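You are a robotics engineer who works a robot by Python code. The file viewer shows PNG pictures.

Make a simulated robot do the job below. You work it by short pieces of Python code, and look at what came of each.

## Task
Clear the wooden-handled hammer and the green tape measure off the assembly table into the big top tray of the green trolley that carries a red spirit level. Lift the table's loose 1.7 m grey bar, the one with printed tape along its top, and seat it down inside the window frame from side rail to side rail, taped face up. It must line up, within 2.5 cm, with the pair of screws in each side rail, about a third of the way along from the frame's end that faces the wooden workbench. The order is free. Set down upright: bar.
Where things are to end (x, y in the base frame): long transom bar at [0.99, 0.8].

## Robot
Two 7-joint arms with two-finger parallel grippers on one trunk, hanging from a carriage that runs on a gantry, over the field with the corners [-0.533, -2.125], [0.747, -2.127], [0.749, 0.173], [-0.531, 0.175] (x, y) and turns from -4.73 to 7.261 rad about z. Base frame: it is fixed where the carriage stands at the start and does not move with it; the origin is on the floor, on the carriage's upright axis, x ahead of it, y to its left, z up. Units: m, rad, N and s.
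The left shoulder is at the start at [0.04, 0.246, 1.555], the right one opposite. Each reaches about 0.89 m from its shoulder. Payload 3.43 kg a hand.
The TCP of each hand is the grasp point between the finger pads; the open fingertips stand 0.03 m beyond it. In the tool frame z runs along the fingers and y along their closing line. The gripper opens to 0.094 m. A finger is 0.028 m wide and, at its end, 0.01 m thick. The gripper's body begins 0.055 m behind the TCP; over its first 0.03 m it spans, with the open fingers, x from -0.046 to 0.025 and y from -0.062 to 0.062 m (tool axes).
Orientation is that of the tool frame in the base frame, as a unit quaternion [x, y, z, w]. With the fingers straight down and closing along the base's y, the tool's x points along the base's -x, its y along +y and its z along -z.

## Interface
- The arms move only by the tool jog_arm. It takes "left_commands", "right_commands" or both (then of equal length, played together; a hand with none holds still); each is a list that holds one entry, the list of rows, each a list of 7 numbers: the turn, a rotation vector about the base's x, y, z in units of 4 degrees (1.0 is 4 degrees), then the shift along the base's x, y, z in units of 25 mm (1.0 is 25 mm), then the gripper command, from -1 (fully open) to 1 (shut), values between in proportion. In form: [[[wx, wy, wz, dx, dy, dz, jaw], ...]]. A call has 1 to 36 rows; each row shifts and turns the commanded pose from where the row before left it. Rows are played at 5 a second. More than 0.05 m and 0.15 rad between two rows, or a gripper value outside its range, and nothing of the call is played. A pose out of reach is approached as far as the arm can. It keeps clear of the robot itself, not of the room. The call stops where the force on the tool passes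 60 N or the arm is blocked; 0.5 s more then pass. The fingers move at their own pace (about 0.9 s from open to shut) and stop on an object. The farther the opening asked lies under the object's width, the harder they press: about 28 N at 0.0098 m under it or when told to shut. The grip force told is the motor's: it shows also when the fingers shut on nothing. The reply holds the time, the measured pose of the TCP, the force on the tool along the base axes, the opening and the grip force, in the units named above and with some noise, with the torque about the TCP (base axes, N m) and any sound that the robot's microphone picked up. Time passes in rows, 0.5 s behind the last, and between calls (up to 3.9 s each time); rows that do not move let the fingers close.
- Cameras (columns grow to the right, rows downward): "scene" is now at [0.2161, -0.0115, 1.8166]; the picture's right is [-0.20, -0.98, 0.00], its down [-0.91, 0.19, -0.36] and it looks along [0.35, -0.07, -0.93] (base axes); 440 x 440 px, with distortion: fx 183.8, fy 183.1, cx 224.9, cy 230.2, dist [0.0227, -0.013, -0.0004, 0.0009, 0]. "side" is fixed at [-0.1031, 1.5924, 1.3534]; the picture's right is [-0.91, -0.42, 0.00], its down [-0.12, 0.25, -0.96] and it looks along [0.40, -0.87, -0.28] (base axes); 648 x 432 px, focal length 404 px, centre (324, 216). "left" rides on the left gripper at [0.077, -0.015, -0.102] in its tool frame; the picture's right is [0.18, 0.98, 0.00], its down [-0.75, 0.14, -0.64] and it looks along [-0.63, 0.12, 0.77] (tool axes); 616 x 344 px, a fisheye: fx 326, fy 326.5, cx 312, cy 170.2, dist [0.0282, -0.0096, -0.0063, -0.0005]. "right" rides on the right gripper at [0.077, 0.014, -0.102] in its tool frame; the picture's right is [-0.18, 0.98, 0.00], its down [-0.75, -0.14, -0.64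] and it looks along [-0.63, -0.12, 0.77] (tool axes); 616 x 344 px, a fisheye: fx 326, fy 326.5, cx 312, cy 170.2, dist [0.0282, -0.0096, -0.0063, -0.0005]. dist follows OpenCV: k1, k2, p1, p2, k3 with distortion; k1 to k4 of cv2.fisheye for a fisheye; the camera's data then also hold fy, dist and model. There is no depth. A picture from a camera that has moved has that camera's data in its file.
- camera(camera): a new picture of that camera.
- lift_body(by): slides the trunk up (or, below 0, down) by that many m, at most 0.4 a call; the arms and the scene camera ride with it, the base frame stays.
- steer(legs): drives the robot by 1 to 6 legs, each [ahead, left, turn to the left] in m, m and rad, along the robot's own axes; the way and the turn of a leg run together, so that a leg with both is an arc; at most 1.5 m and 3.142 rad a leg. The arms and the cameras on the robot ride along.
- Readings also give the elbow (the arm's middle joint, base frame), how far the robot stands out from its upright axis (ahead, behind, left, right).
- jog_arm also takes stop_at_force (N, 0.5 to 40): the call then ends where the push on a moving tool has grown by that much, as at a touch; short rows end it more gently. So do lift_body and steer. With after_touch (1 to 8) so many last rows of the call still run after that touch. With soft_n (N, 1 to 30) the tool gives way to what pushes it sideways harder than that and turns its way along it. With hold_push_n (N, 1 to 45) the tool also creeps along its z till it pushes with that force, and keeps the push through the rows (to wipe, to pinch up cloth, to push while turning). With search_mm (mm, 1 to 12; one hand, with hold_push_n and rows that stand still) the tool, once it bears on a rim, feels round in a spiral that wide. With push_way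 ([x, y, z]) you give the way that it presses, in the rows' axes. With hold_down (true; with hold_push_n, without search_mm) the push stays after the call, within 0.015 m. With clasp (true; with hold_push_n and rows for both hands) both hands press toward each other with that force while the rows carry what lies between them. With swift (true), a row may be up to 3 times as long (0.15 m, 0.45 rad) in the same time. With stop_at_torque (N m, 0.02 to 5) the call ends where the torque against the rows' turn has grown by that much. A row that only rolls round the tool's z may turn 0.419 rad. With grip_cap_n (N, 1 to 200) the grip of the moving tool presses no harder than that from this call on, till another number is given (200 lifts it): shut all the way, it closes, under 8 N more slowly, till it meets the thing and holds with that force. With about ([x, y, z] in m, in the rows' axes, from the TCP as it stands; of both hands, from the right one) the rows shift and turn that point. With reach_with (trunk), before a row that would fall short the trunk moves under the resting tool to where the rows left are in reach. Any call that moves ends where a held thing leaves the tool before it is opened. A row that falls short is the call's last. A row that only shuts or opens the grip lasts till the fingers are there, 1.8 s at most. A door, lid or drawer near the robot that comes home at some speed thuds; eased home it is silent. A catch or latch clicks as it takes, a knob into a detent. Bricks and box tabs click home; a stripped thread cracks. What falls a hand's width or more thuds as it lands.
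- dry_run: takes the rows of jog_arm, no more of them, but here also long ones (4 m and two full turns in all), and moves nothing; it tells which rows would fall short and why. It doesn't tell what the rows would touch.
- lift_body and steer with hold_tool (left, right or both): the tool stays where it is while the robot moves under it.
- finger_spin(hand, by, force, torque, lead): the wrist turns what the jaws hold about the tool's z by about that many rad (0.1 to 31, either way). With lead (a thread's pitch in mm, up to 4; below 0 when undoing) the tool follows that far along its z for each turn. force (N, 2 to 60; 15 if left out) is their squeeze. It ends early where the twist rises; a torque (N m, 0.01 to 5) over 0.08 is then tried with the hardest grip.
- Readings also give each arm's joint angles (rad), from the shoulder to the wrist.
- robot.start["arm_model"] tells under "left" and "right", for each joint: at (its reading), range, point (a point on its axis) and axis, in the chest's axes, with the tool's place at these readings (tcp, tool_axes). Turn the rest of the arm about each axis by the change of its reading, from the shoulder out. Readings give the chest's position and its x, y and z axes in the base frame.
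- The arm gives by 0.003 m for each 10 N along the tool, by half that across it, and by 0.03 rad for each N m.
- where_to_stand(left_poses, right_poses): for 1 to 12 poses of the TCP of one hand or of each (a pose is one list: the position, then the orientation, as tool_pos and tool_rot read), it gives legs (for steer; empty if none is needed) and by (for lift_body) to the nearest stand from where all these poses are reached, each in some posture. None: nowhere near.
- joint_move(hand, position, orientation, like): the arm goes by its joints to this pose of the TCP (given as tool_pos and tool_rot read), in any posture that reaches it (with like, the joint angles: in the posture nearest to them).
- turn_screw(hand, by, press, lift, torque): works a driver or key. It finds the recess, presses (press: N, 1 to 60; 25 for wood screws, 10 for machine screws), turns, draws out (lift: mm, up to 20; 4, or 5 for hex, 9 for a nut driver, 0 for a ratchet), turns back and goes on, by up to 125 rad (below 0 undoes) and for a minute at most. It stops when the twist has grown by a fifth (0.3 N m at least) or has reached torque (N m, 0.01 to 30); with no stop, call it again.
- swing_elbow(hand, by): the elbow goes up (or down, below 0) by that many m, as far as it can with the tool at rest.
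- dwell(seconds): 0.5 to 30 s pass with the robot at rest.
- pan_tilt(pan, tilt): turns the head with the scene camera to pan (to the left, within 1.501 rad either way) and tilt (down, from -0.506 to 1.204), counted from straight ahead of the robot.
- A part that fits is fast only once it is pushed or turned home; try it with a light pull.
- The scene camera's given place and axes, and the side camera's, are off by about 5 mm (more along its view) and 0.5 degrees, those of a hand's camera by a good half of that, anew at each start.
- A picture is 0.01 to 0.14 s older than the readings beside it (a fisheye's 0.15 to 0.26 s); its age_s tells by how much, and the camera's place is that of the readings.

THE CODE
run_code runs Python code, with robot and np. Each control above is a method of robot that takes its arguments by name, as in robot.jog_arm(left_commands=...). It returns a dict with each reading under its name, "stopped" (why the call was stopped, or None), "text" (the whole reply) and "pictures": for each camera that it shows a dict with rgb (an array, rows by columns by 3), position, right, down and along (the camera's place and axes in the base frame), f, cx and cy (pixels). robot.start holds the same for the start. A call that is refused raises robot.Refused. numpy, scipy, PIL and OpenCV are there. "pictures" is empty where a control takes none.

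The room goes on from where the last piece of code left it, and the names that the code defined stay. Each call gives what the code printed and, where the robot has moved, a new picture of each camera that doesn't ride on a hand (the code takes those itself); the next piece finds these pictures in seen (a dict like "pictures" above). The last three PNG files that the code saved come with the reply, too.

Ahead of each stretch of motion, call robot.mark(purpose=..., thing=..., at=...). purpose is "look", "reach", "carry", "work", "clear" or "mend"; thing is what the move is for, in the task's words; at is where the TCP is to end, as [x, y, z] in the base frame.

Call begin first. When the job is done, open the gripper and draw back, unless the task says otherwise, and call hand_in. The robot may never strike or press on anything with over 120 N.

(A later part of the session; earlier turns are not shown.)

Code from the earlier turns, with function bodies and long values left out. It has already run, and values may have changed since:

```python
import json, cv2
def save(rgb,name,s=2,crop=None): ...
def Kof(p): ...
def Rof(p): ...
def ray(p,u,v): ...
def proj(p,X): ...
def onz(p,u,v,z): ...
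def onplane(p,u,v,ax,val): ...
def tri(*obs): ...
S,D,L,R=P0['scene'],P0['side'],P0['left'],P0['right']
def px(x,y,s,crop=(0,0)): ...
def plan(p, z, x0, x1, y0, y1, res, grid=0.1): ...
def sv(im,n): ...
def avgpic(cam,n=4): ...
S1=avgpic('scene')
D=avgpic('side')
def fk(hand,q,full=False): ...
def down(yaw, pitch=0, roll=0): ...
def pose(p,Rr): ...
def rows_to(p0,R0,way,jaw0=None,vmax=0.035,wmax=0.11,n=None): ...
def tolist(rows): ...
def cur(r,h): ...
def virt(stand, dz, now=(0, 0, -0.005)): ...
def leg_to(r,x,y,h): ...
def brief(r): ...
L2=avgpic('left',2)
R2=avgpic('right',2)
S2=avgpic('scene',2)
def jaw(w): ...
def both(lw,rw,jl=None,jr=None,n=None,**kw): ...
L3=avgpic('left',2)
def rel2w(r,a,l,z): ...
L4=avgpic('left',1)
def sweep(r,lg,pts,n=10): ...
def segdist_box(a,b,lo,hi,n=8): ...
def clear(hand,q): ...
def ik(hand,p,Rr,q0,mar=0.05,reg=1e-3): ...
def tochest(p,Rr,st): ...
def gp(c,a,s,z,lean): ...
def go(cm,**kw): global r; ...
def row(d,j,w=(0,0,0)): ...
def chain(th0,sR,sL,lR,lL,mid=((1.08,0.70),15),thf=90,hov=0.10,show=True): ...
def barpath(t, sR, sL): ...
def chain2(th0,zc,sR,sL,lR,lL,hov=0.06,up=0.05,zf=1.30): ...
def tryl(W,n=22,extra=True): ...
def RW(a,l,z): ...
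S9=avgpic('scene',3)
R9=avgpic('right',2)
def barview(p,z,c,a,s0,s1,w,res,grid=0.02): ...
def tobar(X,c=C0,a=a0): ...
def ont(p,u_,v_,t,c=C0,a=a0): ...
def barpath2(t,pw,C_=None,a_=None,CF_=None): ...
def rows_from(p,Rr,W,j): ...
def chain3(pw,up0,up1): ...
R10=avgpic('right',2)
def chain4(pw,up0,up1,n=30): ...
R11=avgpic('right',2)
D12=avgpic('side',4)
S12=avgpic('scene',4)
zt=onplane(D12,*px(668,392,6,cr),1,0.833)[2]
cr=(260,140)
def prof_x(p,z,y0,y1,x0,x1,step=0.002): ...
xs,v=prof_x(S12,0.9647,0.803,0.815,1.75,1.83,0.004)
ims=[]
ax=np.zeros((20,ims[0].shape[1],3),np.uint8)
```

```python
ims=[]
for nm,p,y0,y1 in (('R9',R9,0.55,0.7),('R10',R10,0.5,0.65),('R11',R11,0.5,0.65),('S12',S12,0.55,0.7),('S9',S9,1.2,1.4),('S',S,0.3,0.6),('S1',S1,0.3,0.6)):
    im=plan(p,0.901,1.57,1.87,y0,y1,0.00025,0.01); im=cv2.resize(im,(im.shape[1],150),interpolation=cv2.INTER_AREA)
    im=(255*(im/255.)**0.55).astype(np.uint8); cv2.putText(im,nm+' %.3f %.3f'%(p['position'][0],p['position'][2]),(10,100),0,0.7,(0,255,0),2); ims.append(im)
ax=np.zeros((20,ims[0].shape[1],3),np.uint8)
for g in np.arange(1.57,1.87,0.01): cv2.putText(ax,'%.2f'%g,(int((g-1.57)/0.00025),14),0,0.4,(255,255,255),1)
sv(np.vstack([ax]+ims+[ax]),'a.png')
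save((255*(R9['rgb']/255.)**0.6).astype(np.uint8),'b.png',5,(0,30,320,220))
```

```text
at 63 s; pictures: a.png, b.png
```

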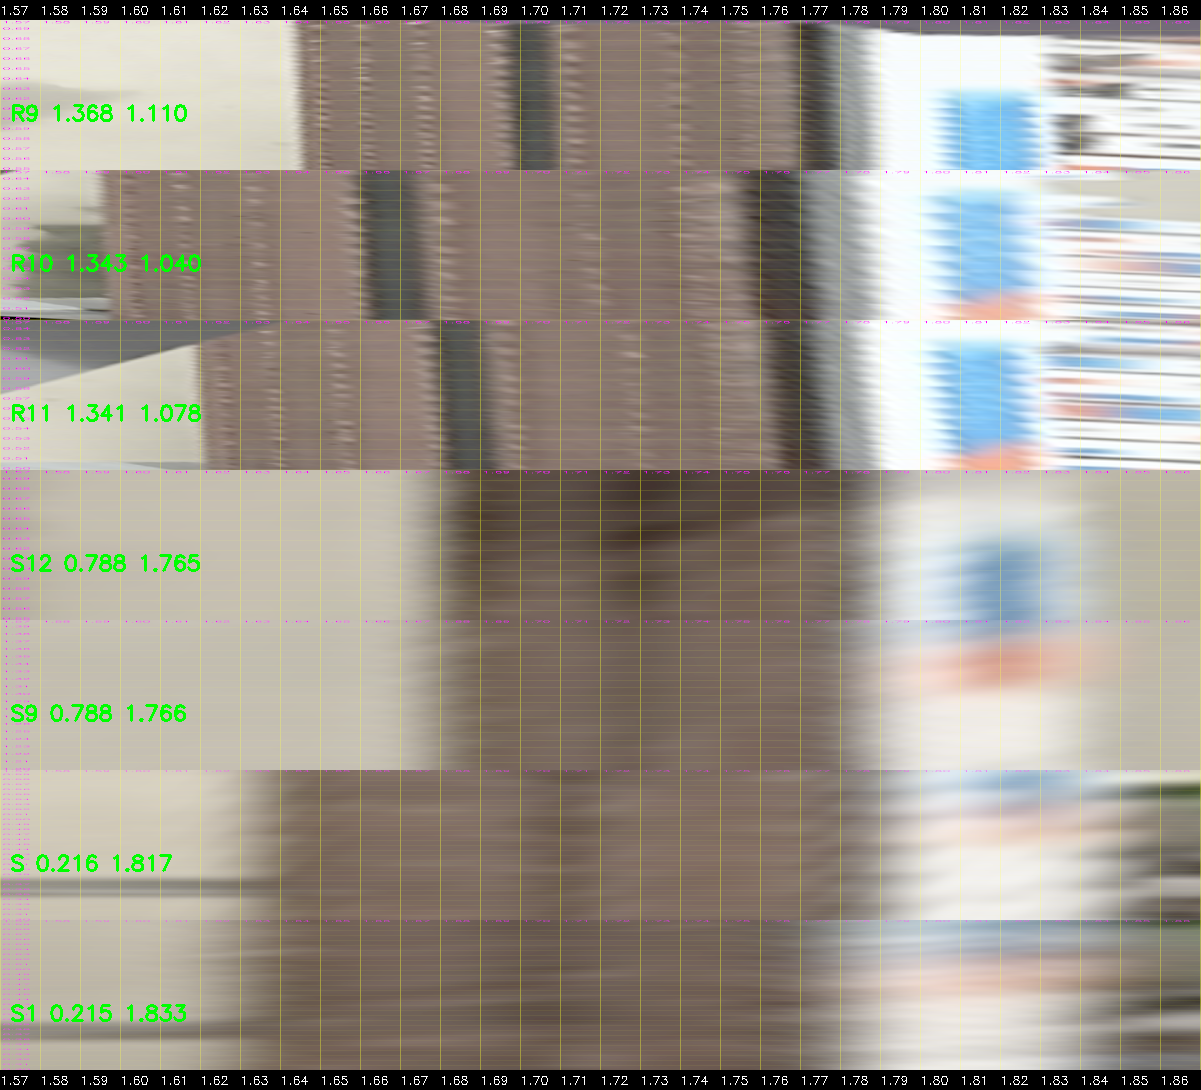

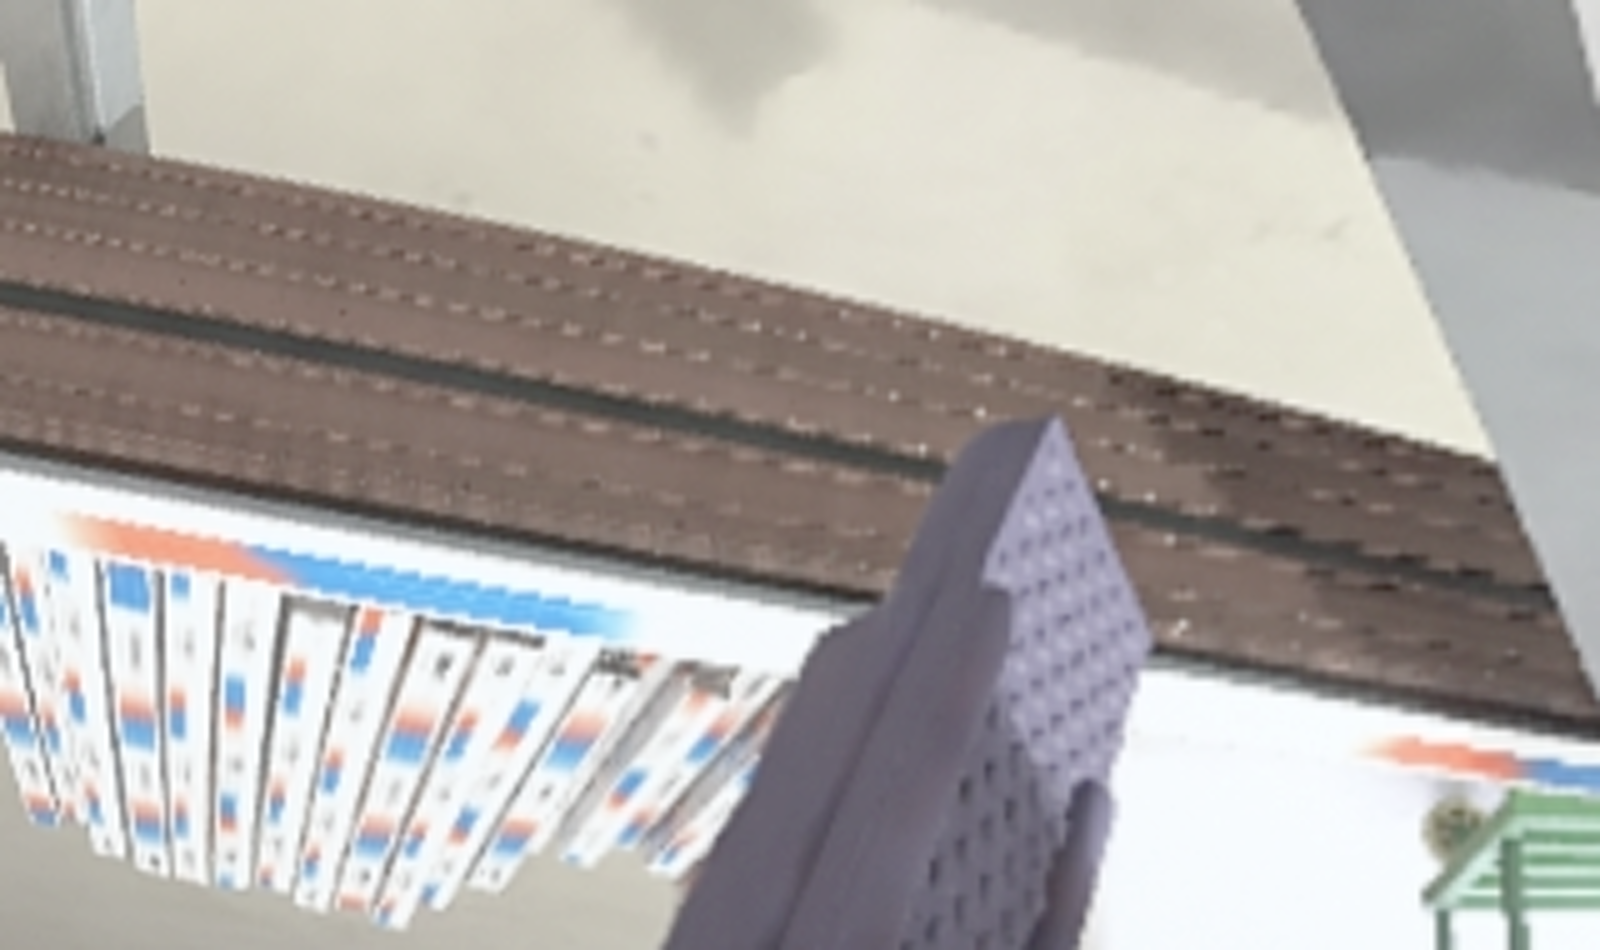

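```python
robot.mark(purpose='carry',thing='long transom bar',at=[1.088,0.794,0.895])
prof=[0.15,0.35,0.35,0.15]
cm=dict(left_commands=tolist([row(np.array([-0.003,-0.008,-0.010])*k,1) for k in prof]),right_commands=tolist([row(np.array([-0.003,-0.0075,-0.012])*k,1) for k in prof]))
if go(cm): r=robot.lift_body(by=-0.038)
brief(r)
D13=avgpic('side',4); S13=avgpic('scene',4)
save(D13['rgb'],'a.png',9,(290,230,410,360)); save(S13['rgb'],'b.png',14,(260,140,330,200))
```

```text
stopped None
t 65.2
left_tool_pos [0.3046, 0.7957, 0.9942]
left_tool_rot [0.001, 1.0, -0.004, -0.002]
left_ft_force [4.3, -0.2, -2.9]
left_ft_torque [-0.16, 0.32, 0.02]
left_grip_width 0.0625
left_grip_force 27.8
left_joint angles [0.84, 0.237, 0.173, 0.588, -0.201, -1.456, -1.698]
left_elbow [0.407, 0.4601, 1.2623]
right_tool_pos [1.0881, 0.7951, 0.998]
right_tool_rot [-0.001, 0.972, -0.002, 0.234]
right_ft_force [-4.5, 0.2, -20.0]
right_ft_torque [-0.05, -0.08, -0.3]
right_grip_width 0.0624
right_grip_force 28.0
right_joint angles [0.668, 0.267, -0.428, 0.951, 0.026, -1.621, 1.749]
right_elbow [1.062, 0.4403, 1.2109]
robot x, y, heading [0.7467, 0.1672, 1.603]
chest position [0.7466, 0.1646, 1.4552]
at 65 s; pictures: scene, side, a.png, b.png
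```

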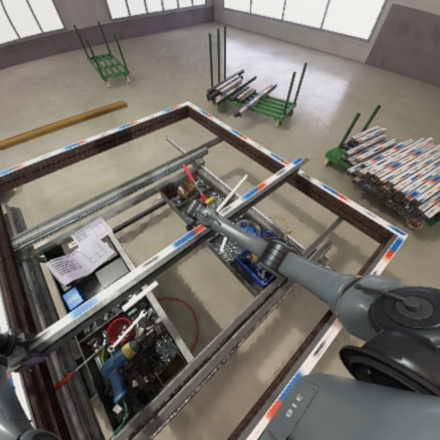

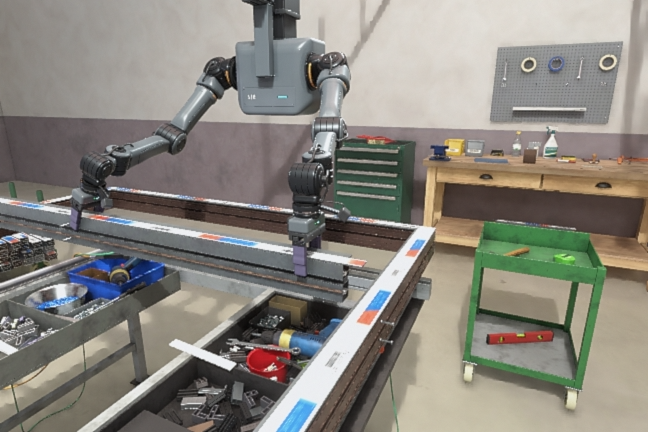

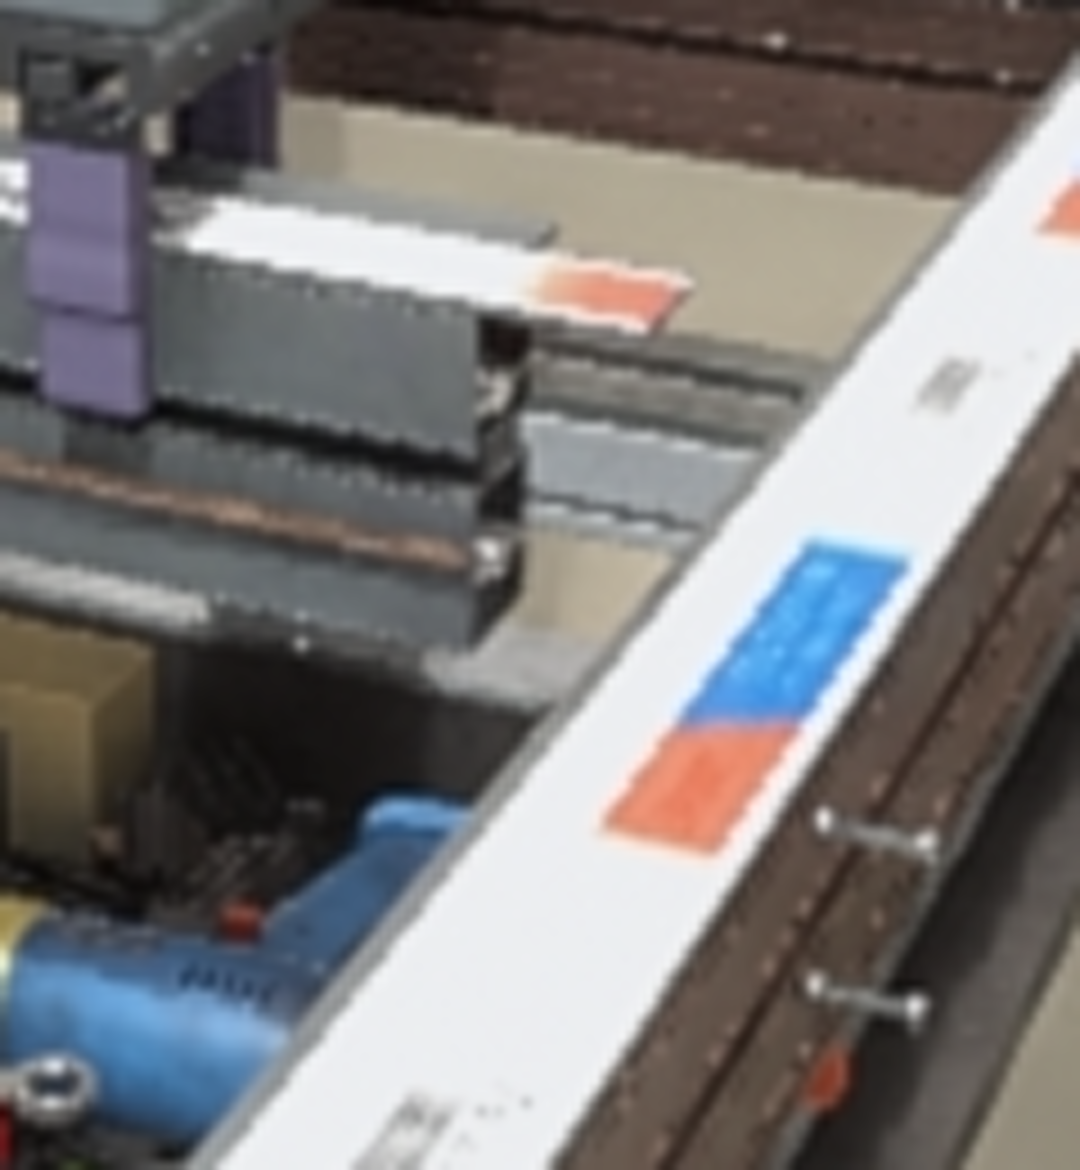

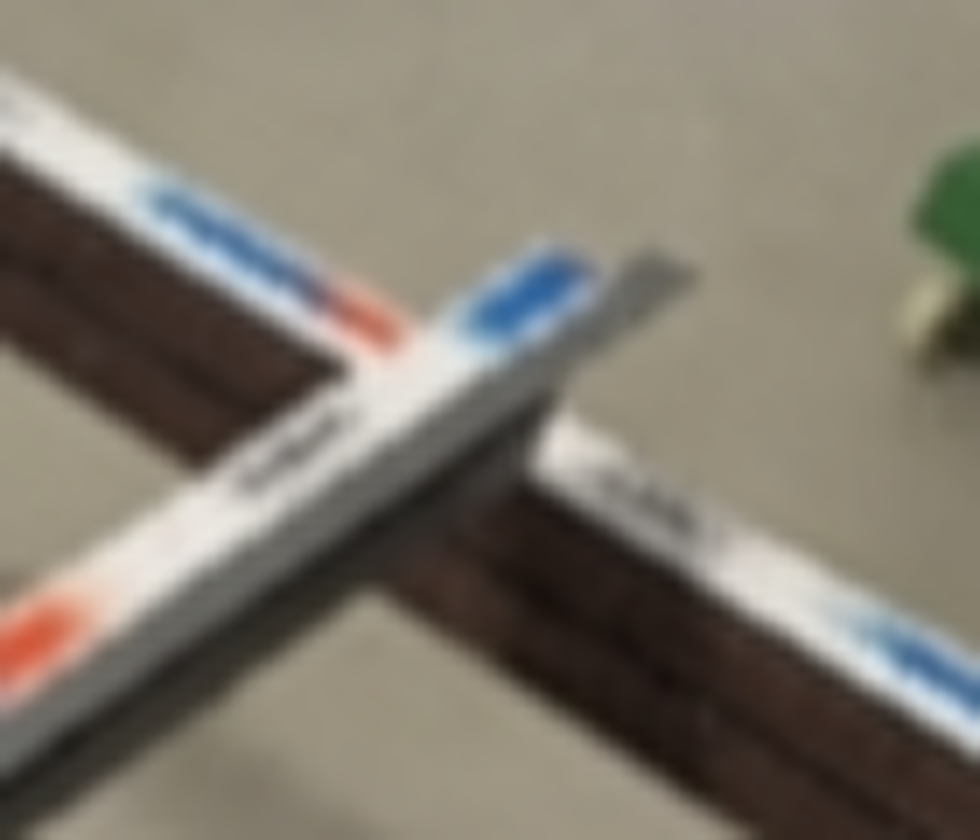

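```python
cr=(290,230)
print('near end',onplane(D13,*px(476,320,9,cr),1,0.827),onplane(D13,*px(474,650,9,cr),1,0.827))
print('finger',onplane(D13,*px(44,403,9,cr),1,0.837),onplane(D13,*px(133,416,9,cr),1,0.837))
print('rail edge',onz(D13,*px(480,790,9,cr),0.901),onz(D13,*px(680,555,9,cr),0.901))
print('screw root',onplane(D13,*px(823,820,9,cr),0,0.120))
cr=(260,140)
for z_ in (0.917,): print('far corner',onz(S13,*px(527,476,14,cr),z_))
for uv in ((527,470),(545,425),(557,395)): print(onplane(S13,*px(*uv,14,cr),1,0.790))
print('rail white edge',onz(S13,*px(600,522,14,cr),0.901),onz(S13,*px(350,368,14,cr),0.901),'face bottom',onz(S13,*px(500,685,14,cr),0.80),onz(S13,*px(200,465,14,cr),0.80))
print('tape end',onz(S13,*px(585,252,14,cr),1.012),'flange end',onz(S13,*px(675,260,14,cr),1.012))
```

```text
near end [0.2058 0.827  1.0041] [0.2051 0.827  0.9148]
finger [0.3215 0.837  0.9643] [0.2956 0.837  0.9656]
rail edge [0.1869 0.8672 0.901 ] [0.1843 0.7291 0.901 ]
screw root [0.12   0.8031 0.8751]
far corner [1.77   0.7898 0.917 ]
[1.7678 0.79   0.9216]
[1.7669 0.79   0.9476]
[1.7663 0.79   0.9643]
rail white edge [1.7889 0.756  0.901 ] [1.7884 0.9029 0.901 ] face bottom [1.7762 0.763  0.8   ] [1.7888 0.969  0.8   ]
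tape end [1.7921 0.8145 1.012 ] flange end [1.8168 0.7852 1.012 ]
at 65 s; pictures: none, as the robot has not moved
```

```python
robot.mark(purpose='carry',thing='long transom bar',at=[1.09,0.795,0.895])
prof=[0.5,0.5]
cm=dict(left_commands=tolist([row(np.array([0.0027,0,-0.003])*k,1) for k in prof]),right_commands=tolist([row(np.array([0.0023,0,-0.0055])*k,1) for k in prof]))
if go(cm): r=robot.lift_body(by=-0.112,stop_at_force=6)
brief(r); print(r['text'][:300])
D14=avgpic('side',4); S14=avgpic('scene',4)
save(D14['rgb'],'a.png',9,(290,230,410,360)); save(S14['rgb'],'b.png',14,(260,130,330,190))
```

```text
stopped the force on the tool changed by as much as was asked; the commanded pose is now the measured one
t 72.6
left_tool_pos [0.3068, 0.7951, 0.8883]
left_tool_rot [0.0, 1.0, -0.004, 0.0]
left_ft_force [0.3, -0.5, -4.3]
left_ft_torque [0.07, -0.2, -0.03]
left_grip_width 0.0625
left_grip_force 27.9
left_joint angles [0.834, 0.234, 0.18, 0.595, -0.197, -1.459, -1.702]
left_elbow [0.4065, 0.4573, 1.154]
right_tool_pos [1.0919, 0.7944, 0.8934]
right_tool_rot [-0.002, 0.972, -0.004, 0.235]
right_ft_force [0.0, 0.5, -18.4]
right_ft_torque [-0.23, -0.06, -0.29]
right_grip_width 0.0624
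right_grip_force 28.5
right_joint angles [0.668, 0.269, -0.428, 0.944, 0.024, -1.618, 1.747]
right_elbow [1.0616, 0.446, 1.1081]
robot x, y, heading [0.7467, 0.1672, 1.603]
chest position [0.7472, 0.1644, 1.3505]
t: 72.6
left_tool_pos: [0.3068, 0.7951, 0.8883]
left_tool_rot: [0.0, 1.0, -0.004, 0.0]
left_ft_force: [0.3, -0.5, -4.3]
left_ft_torque: [0.07, -0.2, -0.03]
left_grip_width: 0.0625
left_grip_force: 27.9
left_joint angles: [0.834, 0.234, 0.18, 0.595, -0.197, -1.459, -1.702]
left_elbow: [0.4065, 0.4573
at 73 s; pictures: scene, side, a.png, b.png
```

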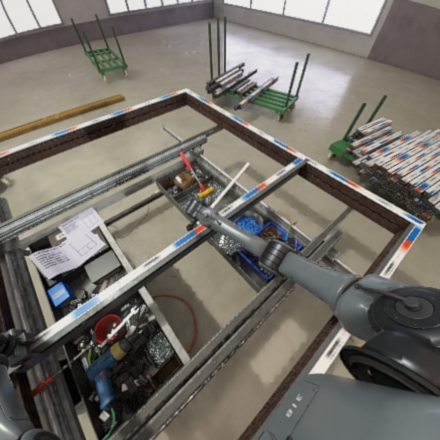

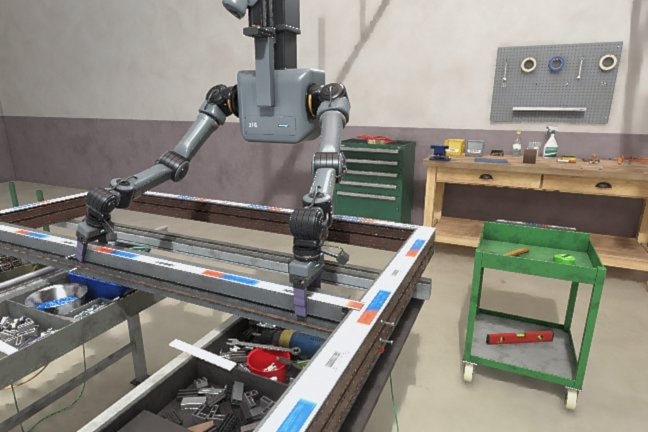

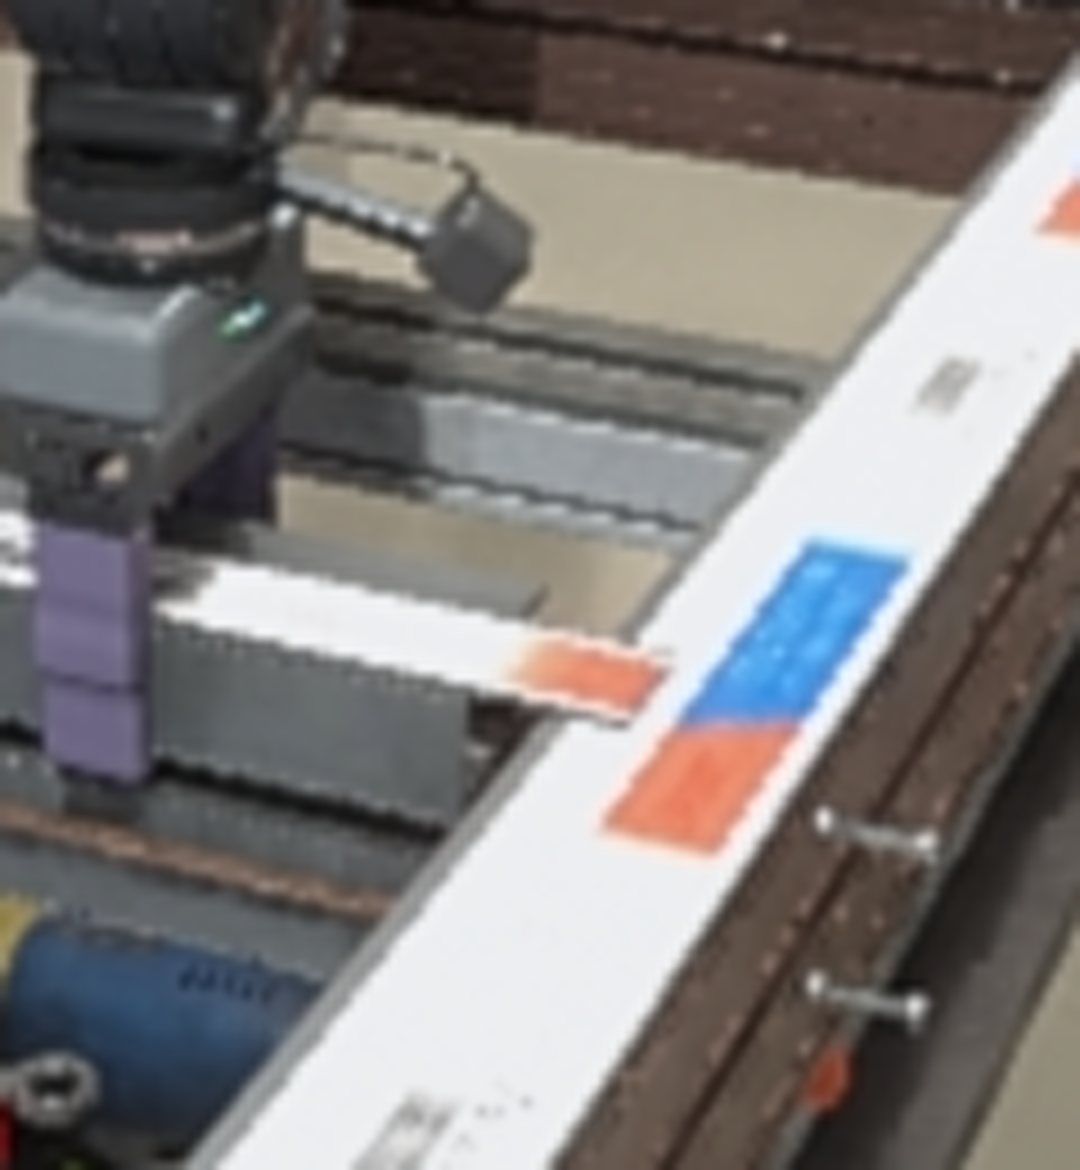

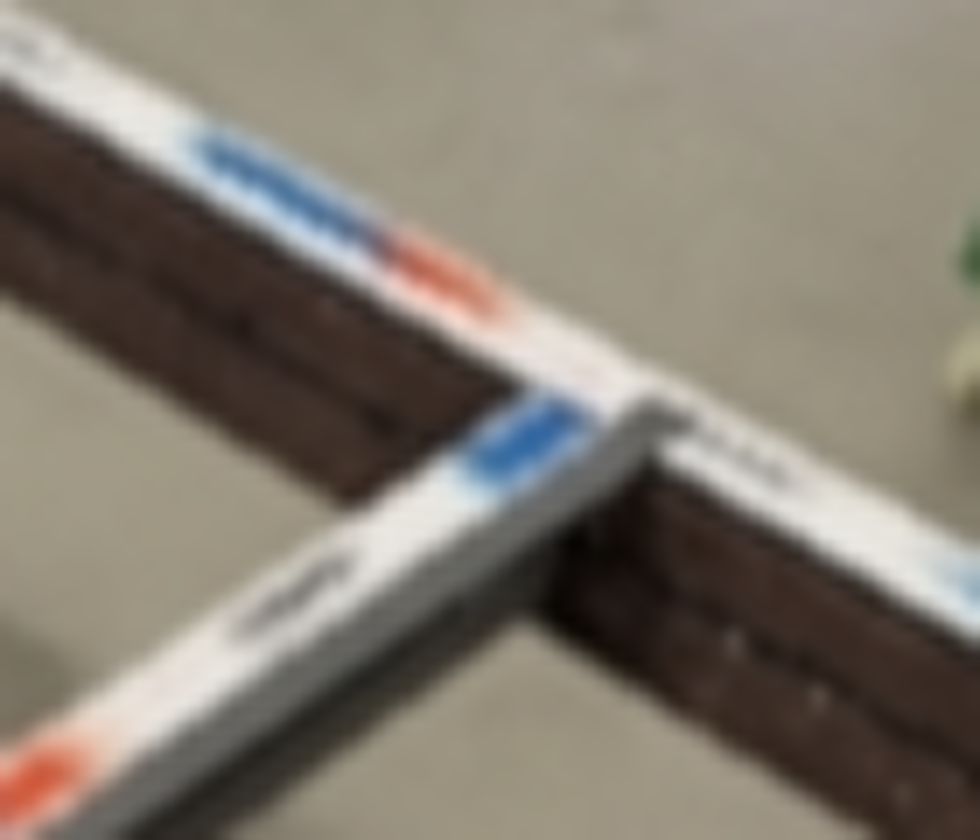

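```python
prof=[0.25,0.25,0.25,0.25,0,0,0]
cm=dict(left_commands=tolist([row([0,0,-0.002*k],1) for k in prof]),right_commands=tolist([row([0,0,-0.008*k],1) for k in prof]))
go(cm); brief(r)
D15=avgpic('side',4); save(D15['rgb'],'a.png',9,(290,230,410,360))
```

```text
stopped None
t 74.1
left_tool_pos [0.3058, 0.7973, 0.8882]
left_tool_rot [0.0, 1.0, 0.004, 0.001]
left_ft_force [0.5, -2.1, 3.3]
left_ft_torque [0.24, -0.16, -0.01]
left_grip_width 0.0625
left_grip_force 28.2
left_joint angles [0.829, 0.234, 0.185, 0.602, -0.199, -1.447, -1.703]
left_elbow [0.4056, 0.4563, 1.1497]
right_tool_pos [1.0918, 0.7948, 0.8917]
right_tool_rot [0.0, 0.972, 0.002, 0.233]
right_ft_force [-1.8, -5.5, 0.2]
right_ft_torque [0.29, -0.12, -0.31]
right_grip_width 0.0624
right_grip_force 27.9
right_joint angles [0.661, 0.269, -0.426, 0.955, 0.03, -1.609, 1.751]
right_elbow [1.0601, 0.4384, 1.1072]
robot x, y, heading [0.7467, 0.1672, 1.603]
chest position [0.7475, 0.1649, 1.3507]
at 74 s; pictures: scene, side, a.png
```

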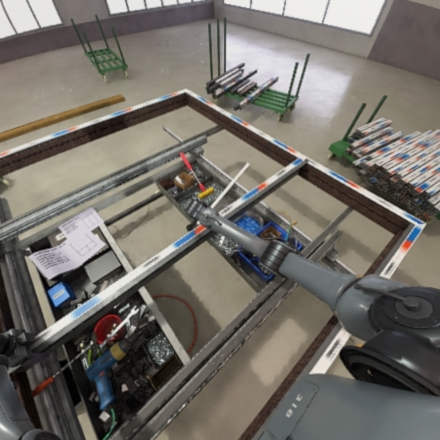

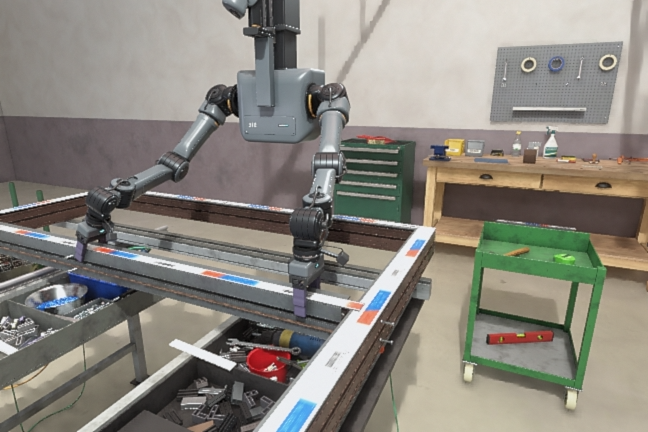

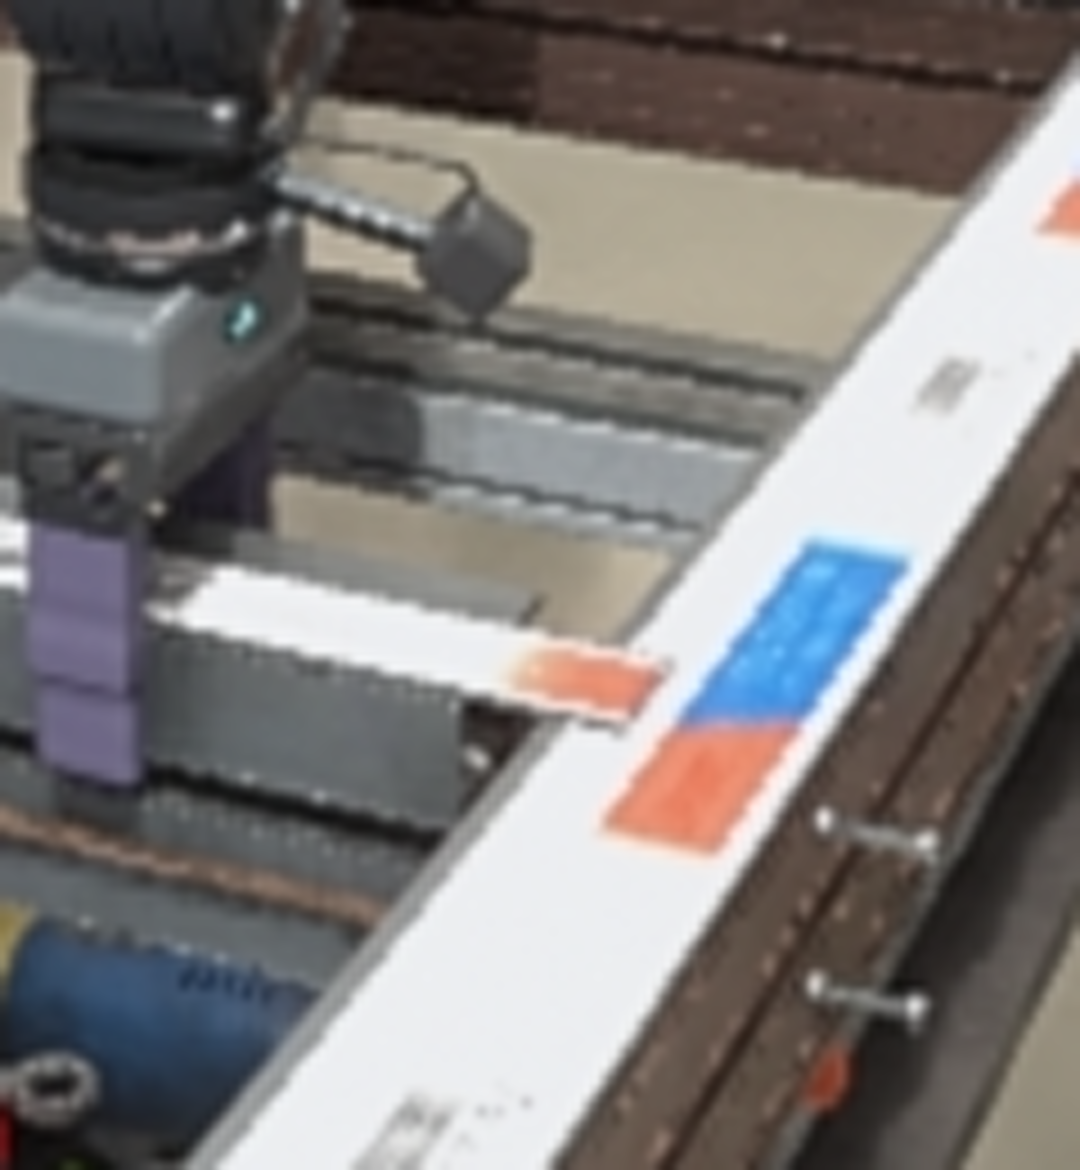

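```python
robot.mark(purpose='clear',thing='long transom bar',at=[1.09,0.795,1.04])
r=robot.jog_arm(left_commands=tolist([row([0,0,0],-1)]*3),right_commands=tolist([row([0,0,0],-1)]*3))
print(r['stopped'],r['left_grip_width'],r['right_grip_width'],r['left_ft_force'],r['right_ft_force'])
if min(r['left_grip_width'],r['right_grip_width'])>0.088: r=robot.lift_body(by=0.15)
brief(r)
D16=avgpic('side',4); S16=avgpic('scene',4); L16=avgpic('left',2); R16=avgpic('right',2)
save(D16['rgb'],'a.png',2.5)
sv(np.vstack([plan(S16,0.903,0.0,2.0,0.55,1.05,0.00125,0.1),plan(D16,0.903,0.0,1.0,0.65,0.95,0.000625,0.05)]),'b.png')
sv(np.hstack([plan(L16,0.903,0.15,0.55,0.65,0.95,0.0006,0.05),plan(R16,0.903,1.0,1.4,0.65,0.95,0.0006,0.05)]),'c.png')
```

```text
None 0.0938 0.0942 [0.0, 0.0, 1.0] [-0.7, 0.3, -0.4]
stopped None
t 79.4
left_tool_pos [0.3072, 0.7981, 1.0379]
left_tool_rot [0.001, 1.0, 0.001, 0.002]
left_ft_force [0.6, -0.1, 0.8]
left_ft_torque [-0.02, 0.02, 0.02]
left_grip_width 0.0938
left_grip_force 0.1
left_joint angles [0.834, 0.234, 0.183, 0.593, -0.183, -1.449, -1.719]
left_elbow [0.4092, 0.4597, 1.2998]
right_tool_pos [1.0903, 0.7959, 1.0425]
right_tool_rot [0.001, 0.972, 0.0, 0.233]
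right_ft_force [-0.4, 0.0, 0.4]
right_ft_torque [0.01, 0.01, 0.0]
right_grip_width 0.0942
right_grip_force 0.0
right_joint angles [0.66, 0.269, -0.428, 0.958, 0.045, -1.616, 1.737]
right_elbow [1.0624, 0.4419, 1.2585]
robot x, y, heading [0.7467, 0.1672, 1.603]
chest position [0.7462, 0.1658, 1.5011]
at 79 s; pictures: scene, side, a.png, b.png, c.png
```

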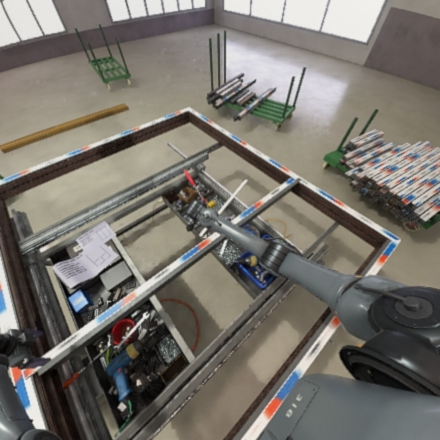

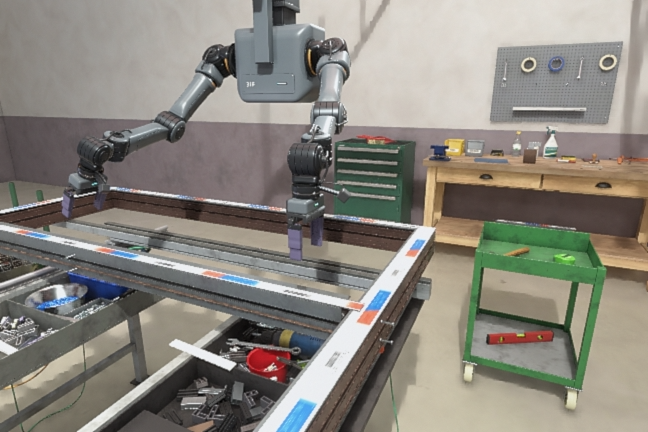

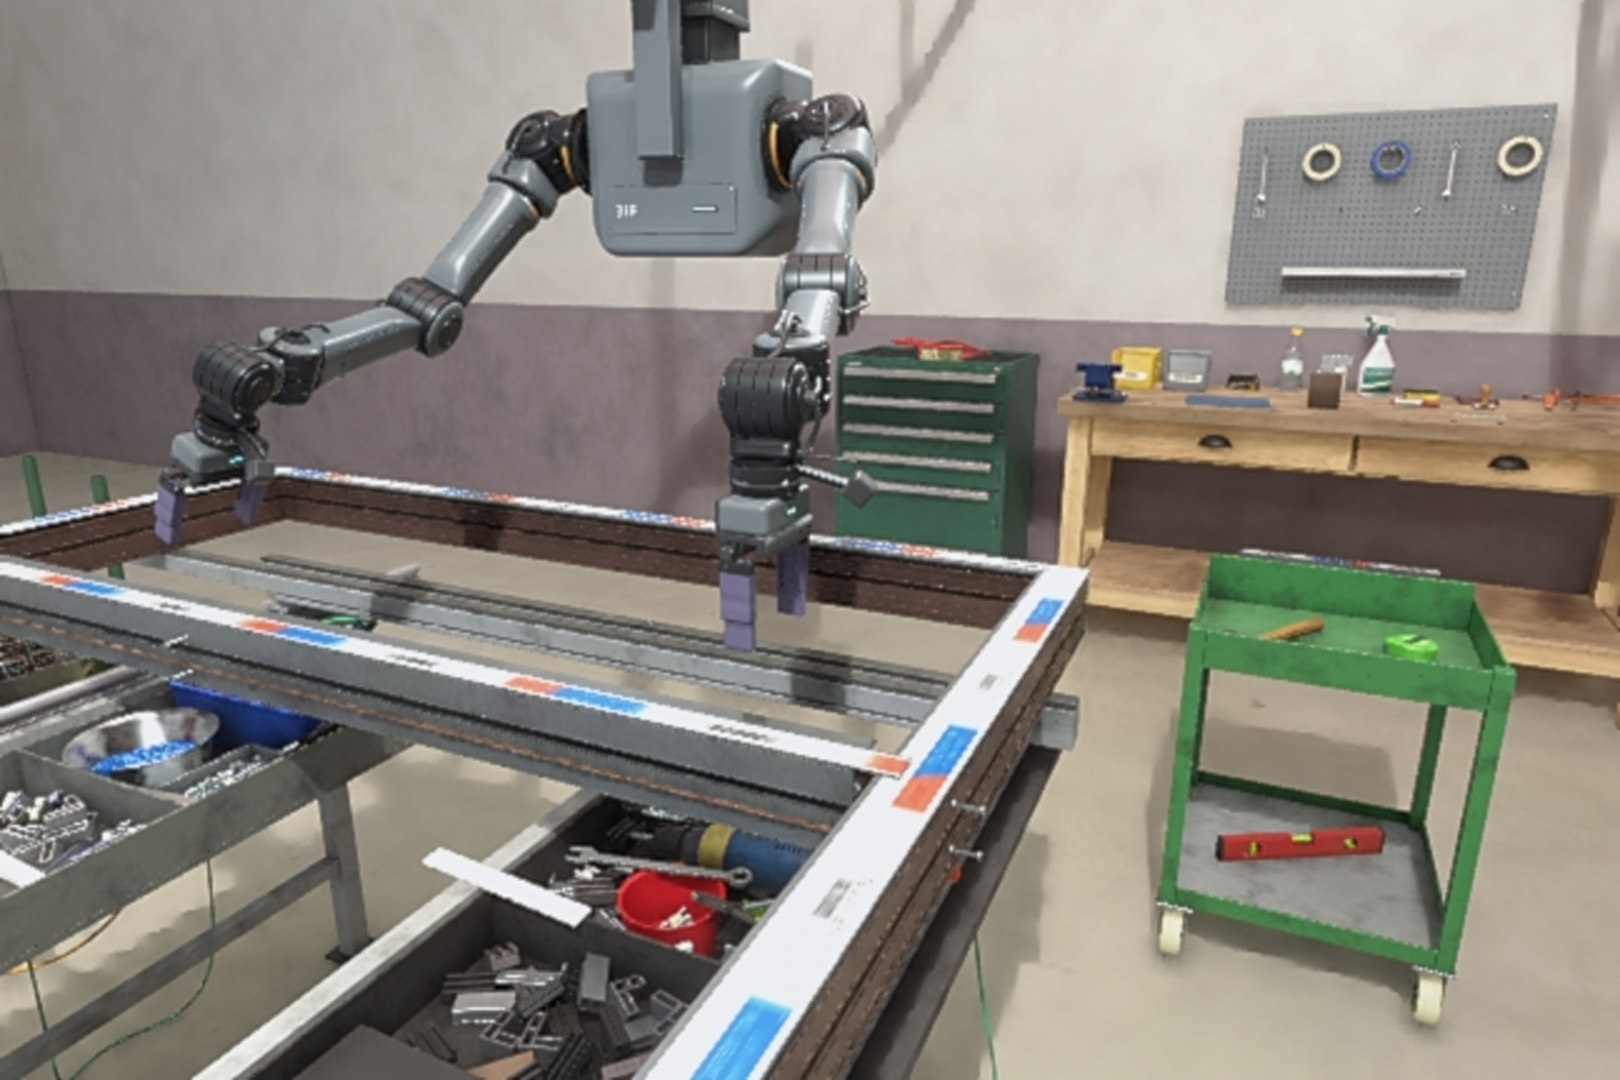

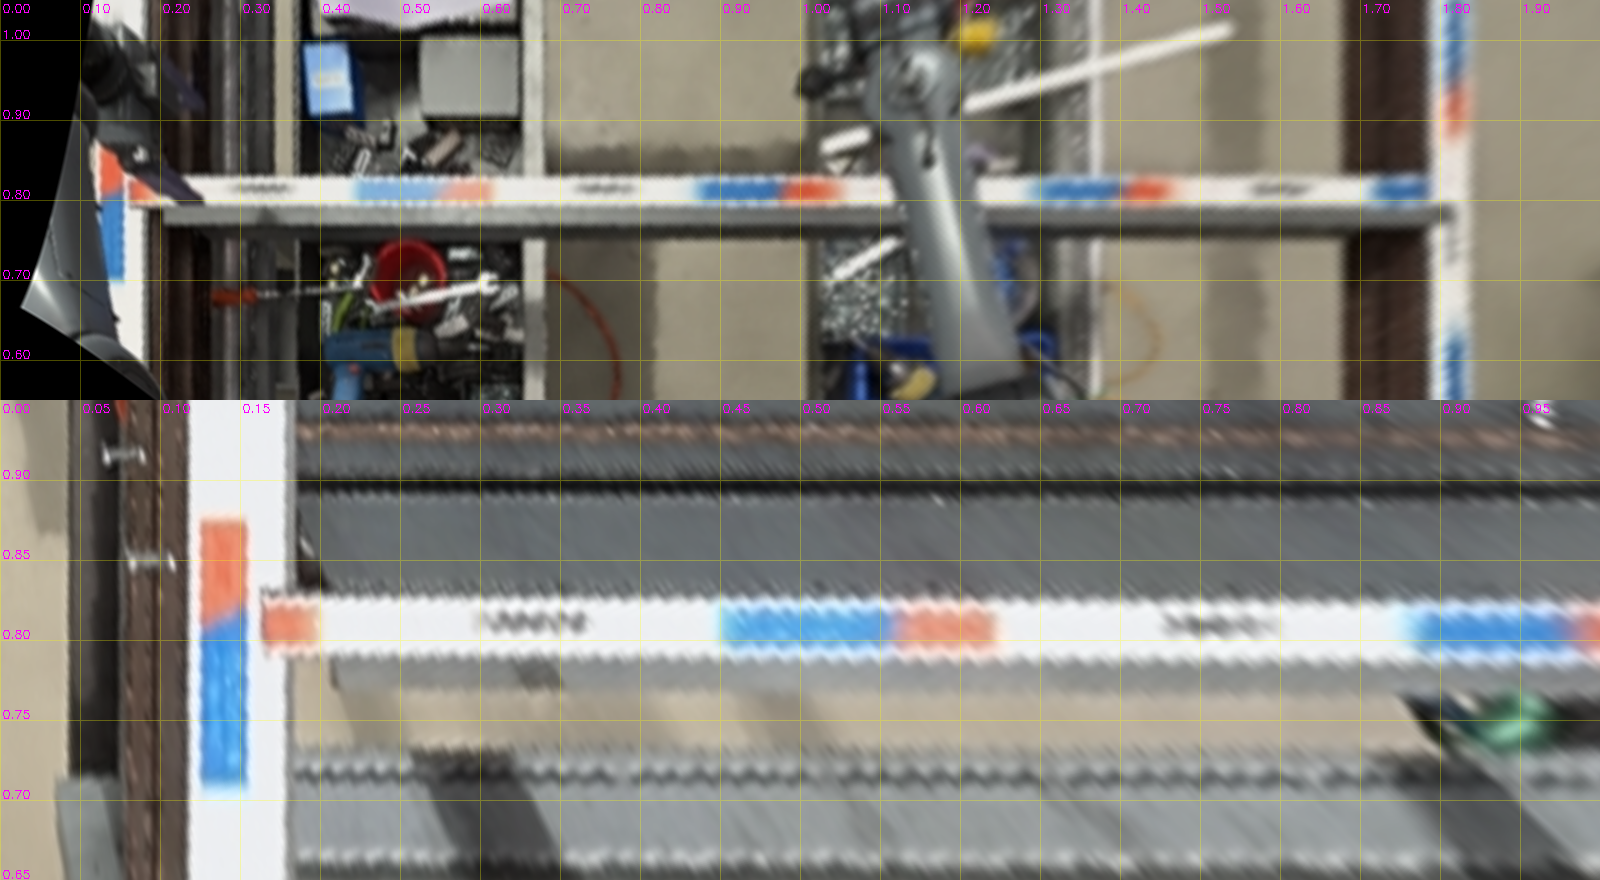

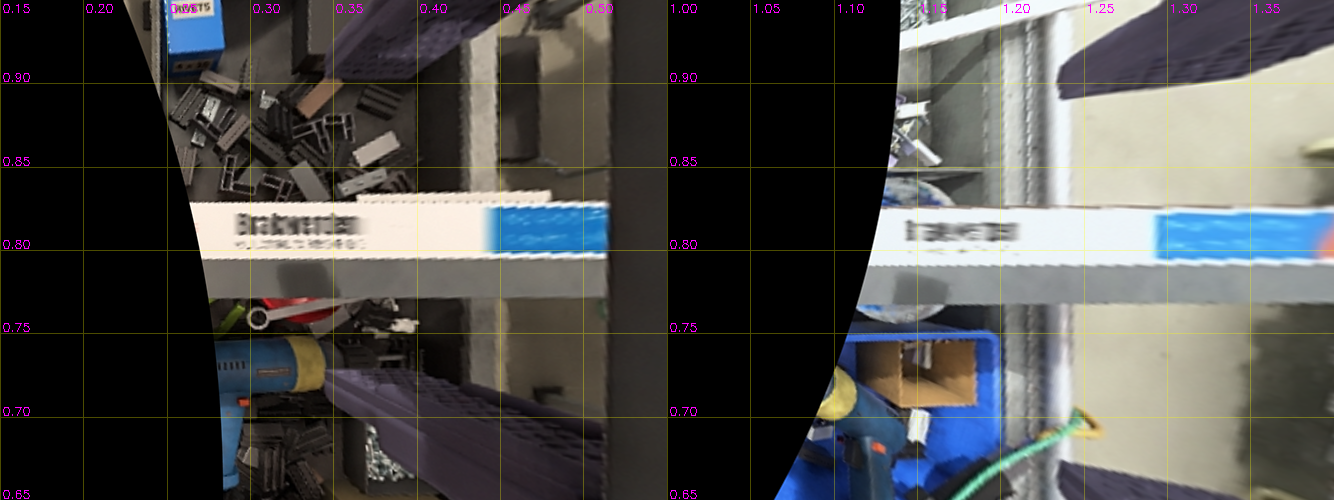

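```python
a=cv2.GaussianBlur(D['rgb'],(3,3),0).astype(float); b=cv2.GaussianBlur(D16['rgb'],(3,3),0).astype(float)
b*=a.mean((0,1))/b.mean((0,1)); save(np.clip(np.abs(a-b)*3,0,255).astype(np.uint8),'a.png',2)
print('bar ends',onz(S16,*proj(S16,[[0.16,0.81,0.903]])[0],0.903))
```

```text
bar ends [0.16  0.81  0.903]
at 79 s; pictures: a.png
```

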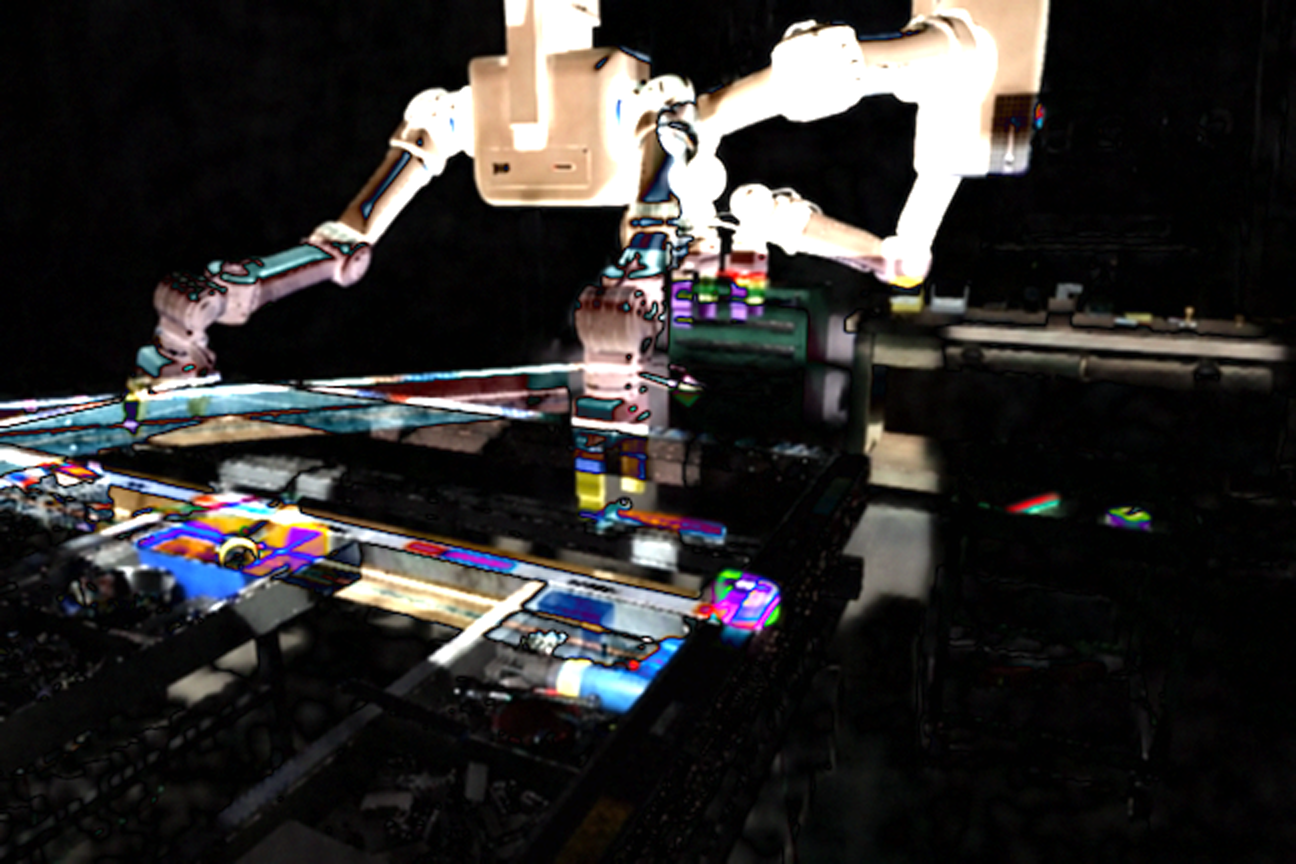

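Request:
hand_in()

```text
Handed in.
```

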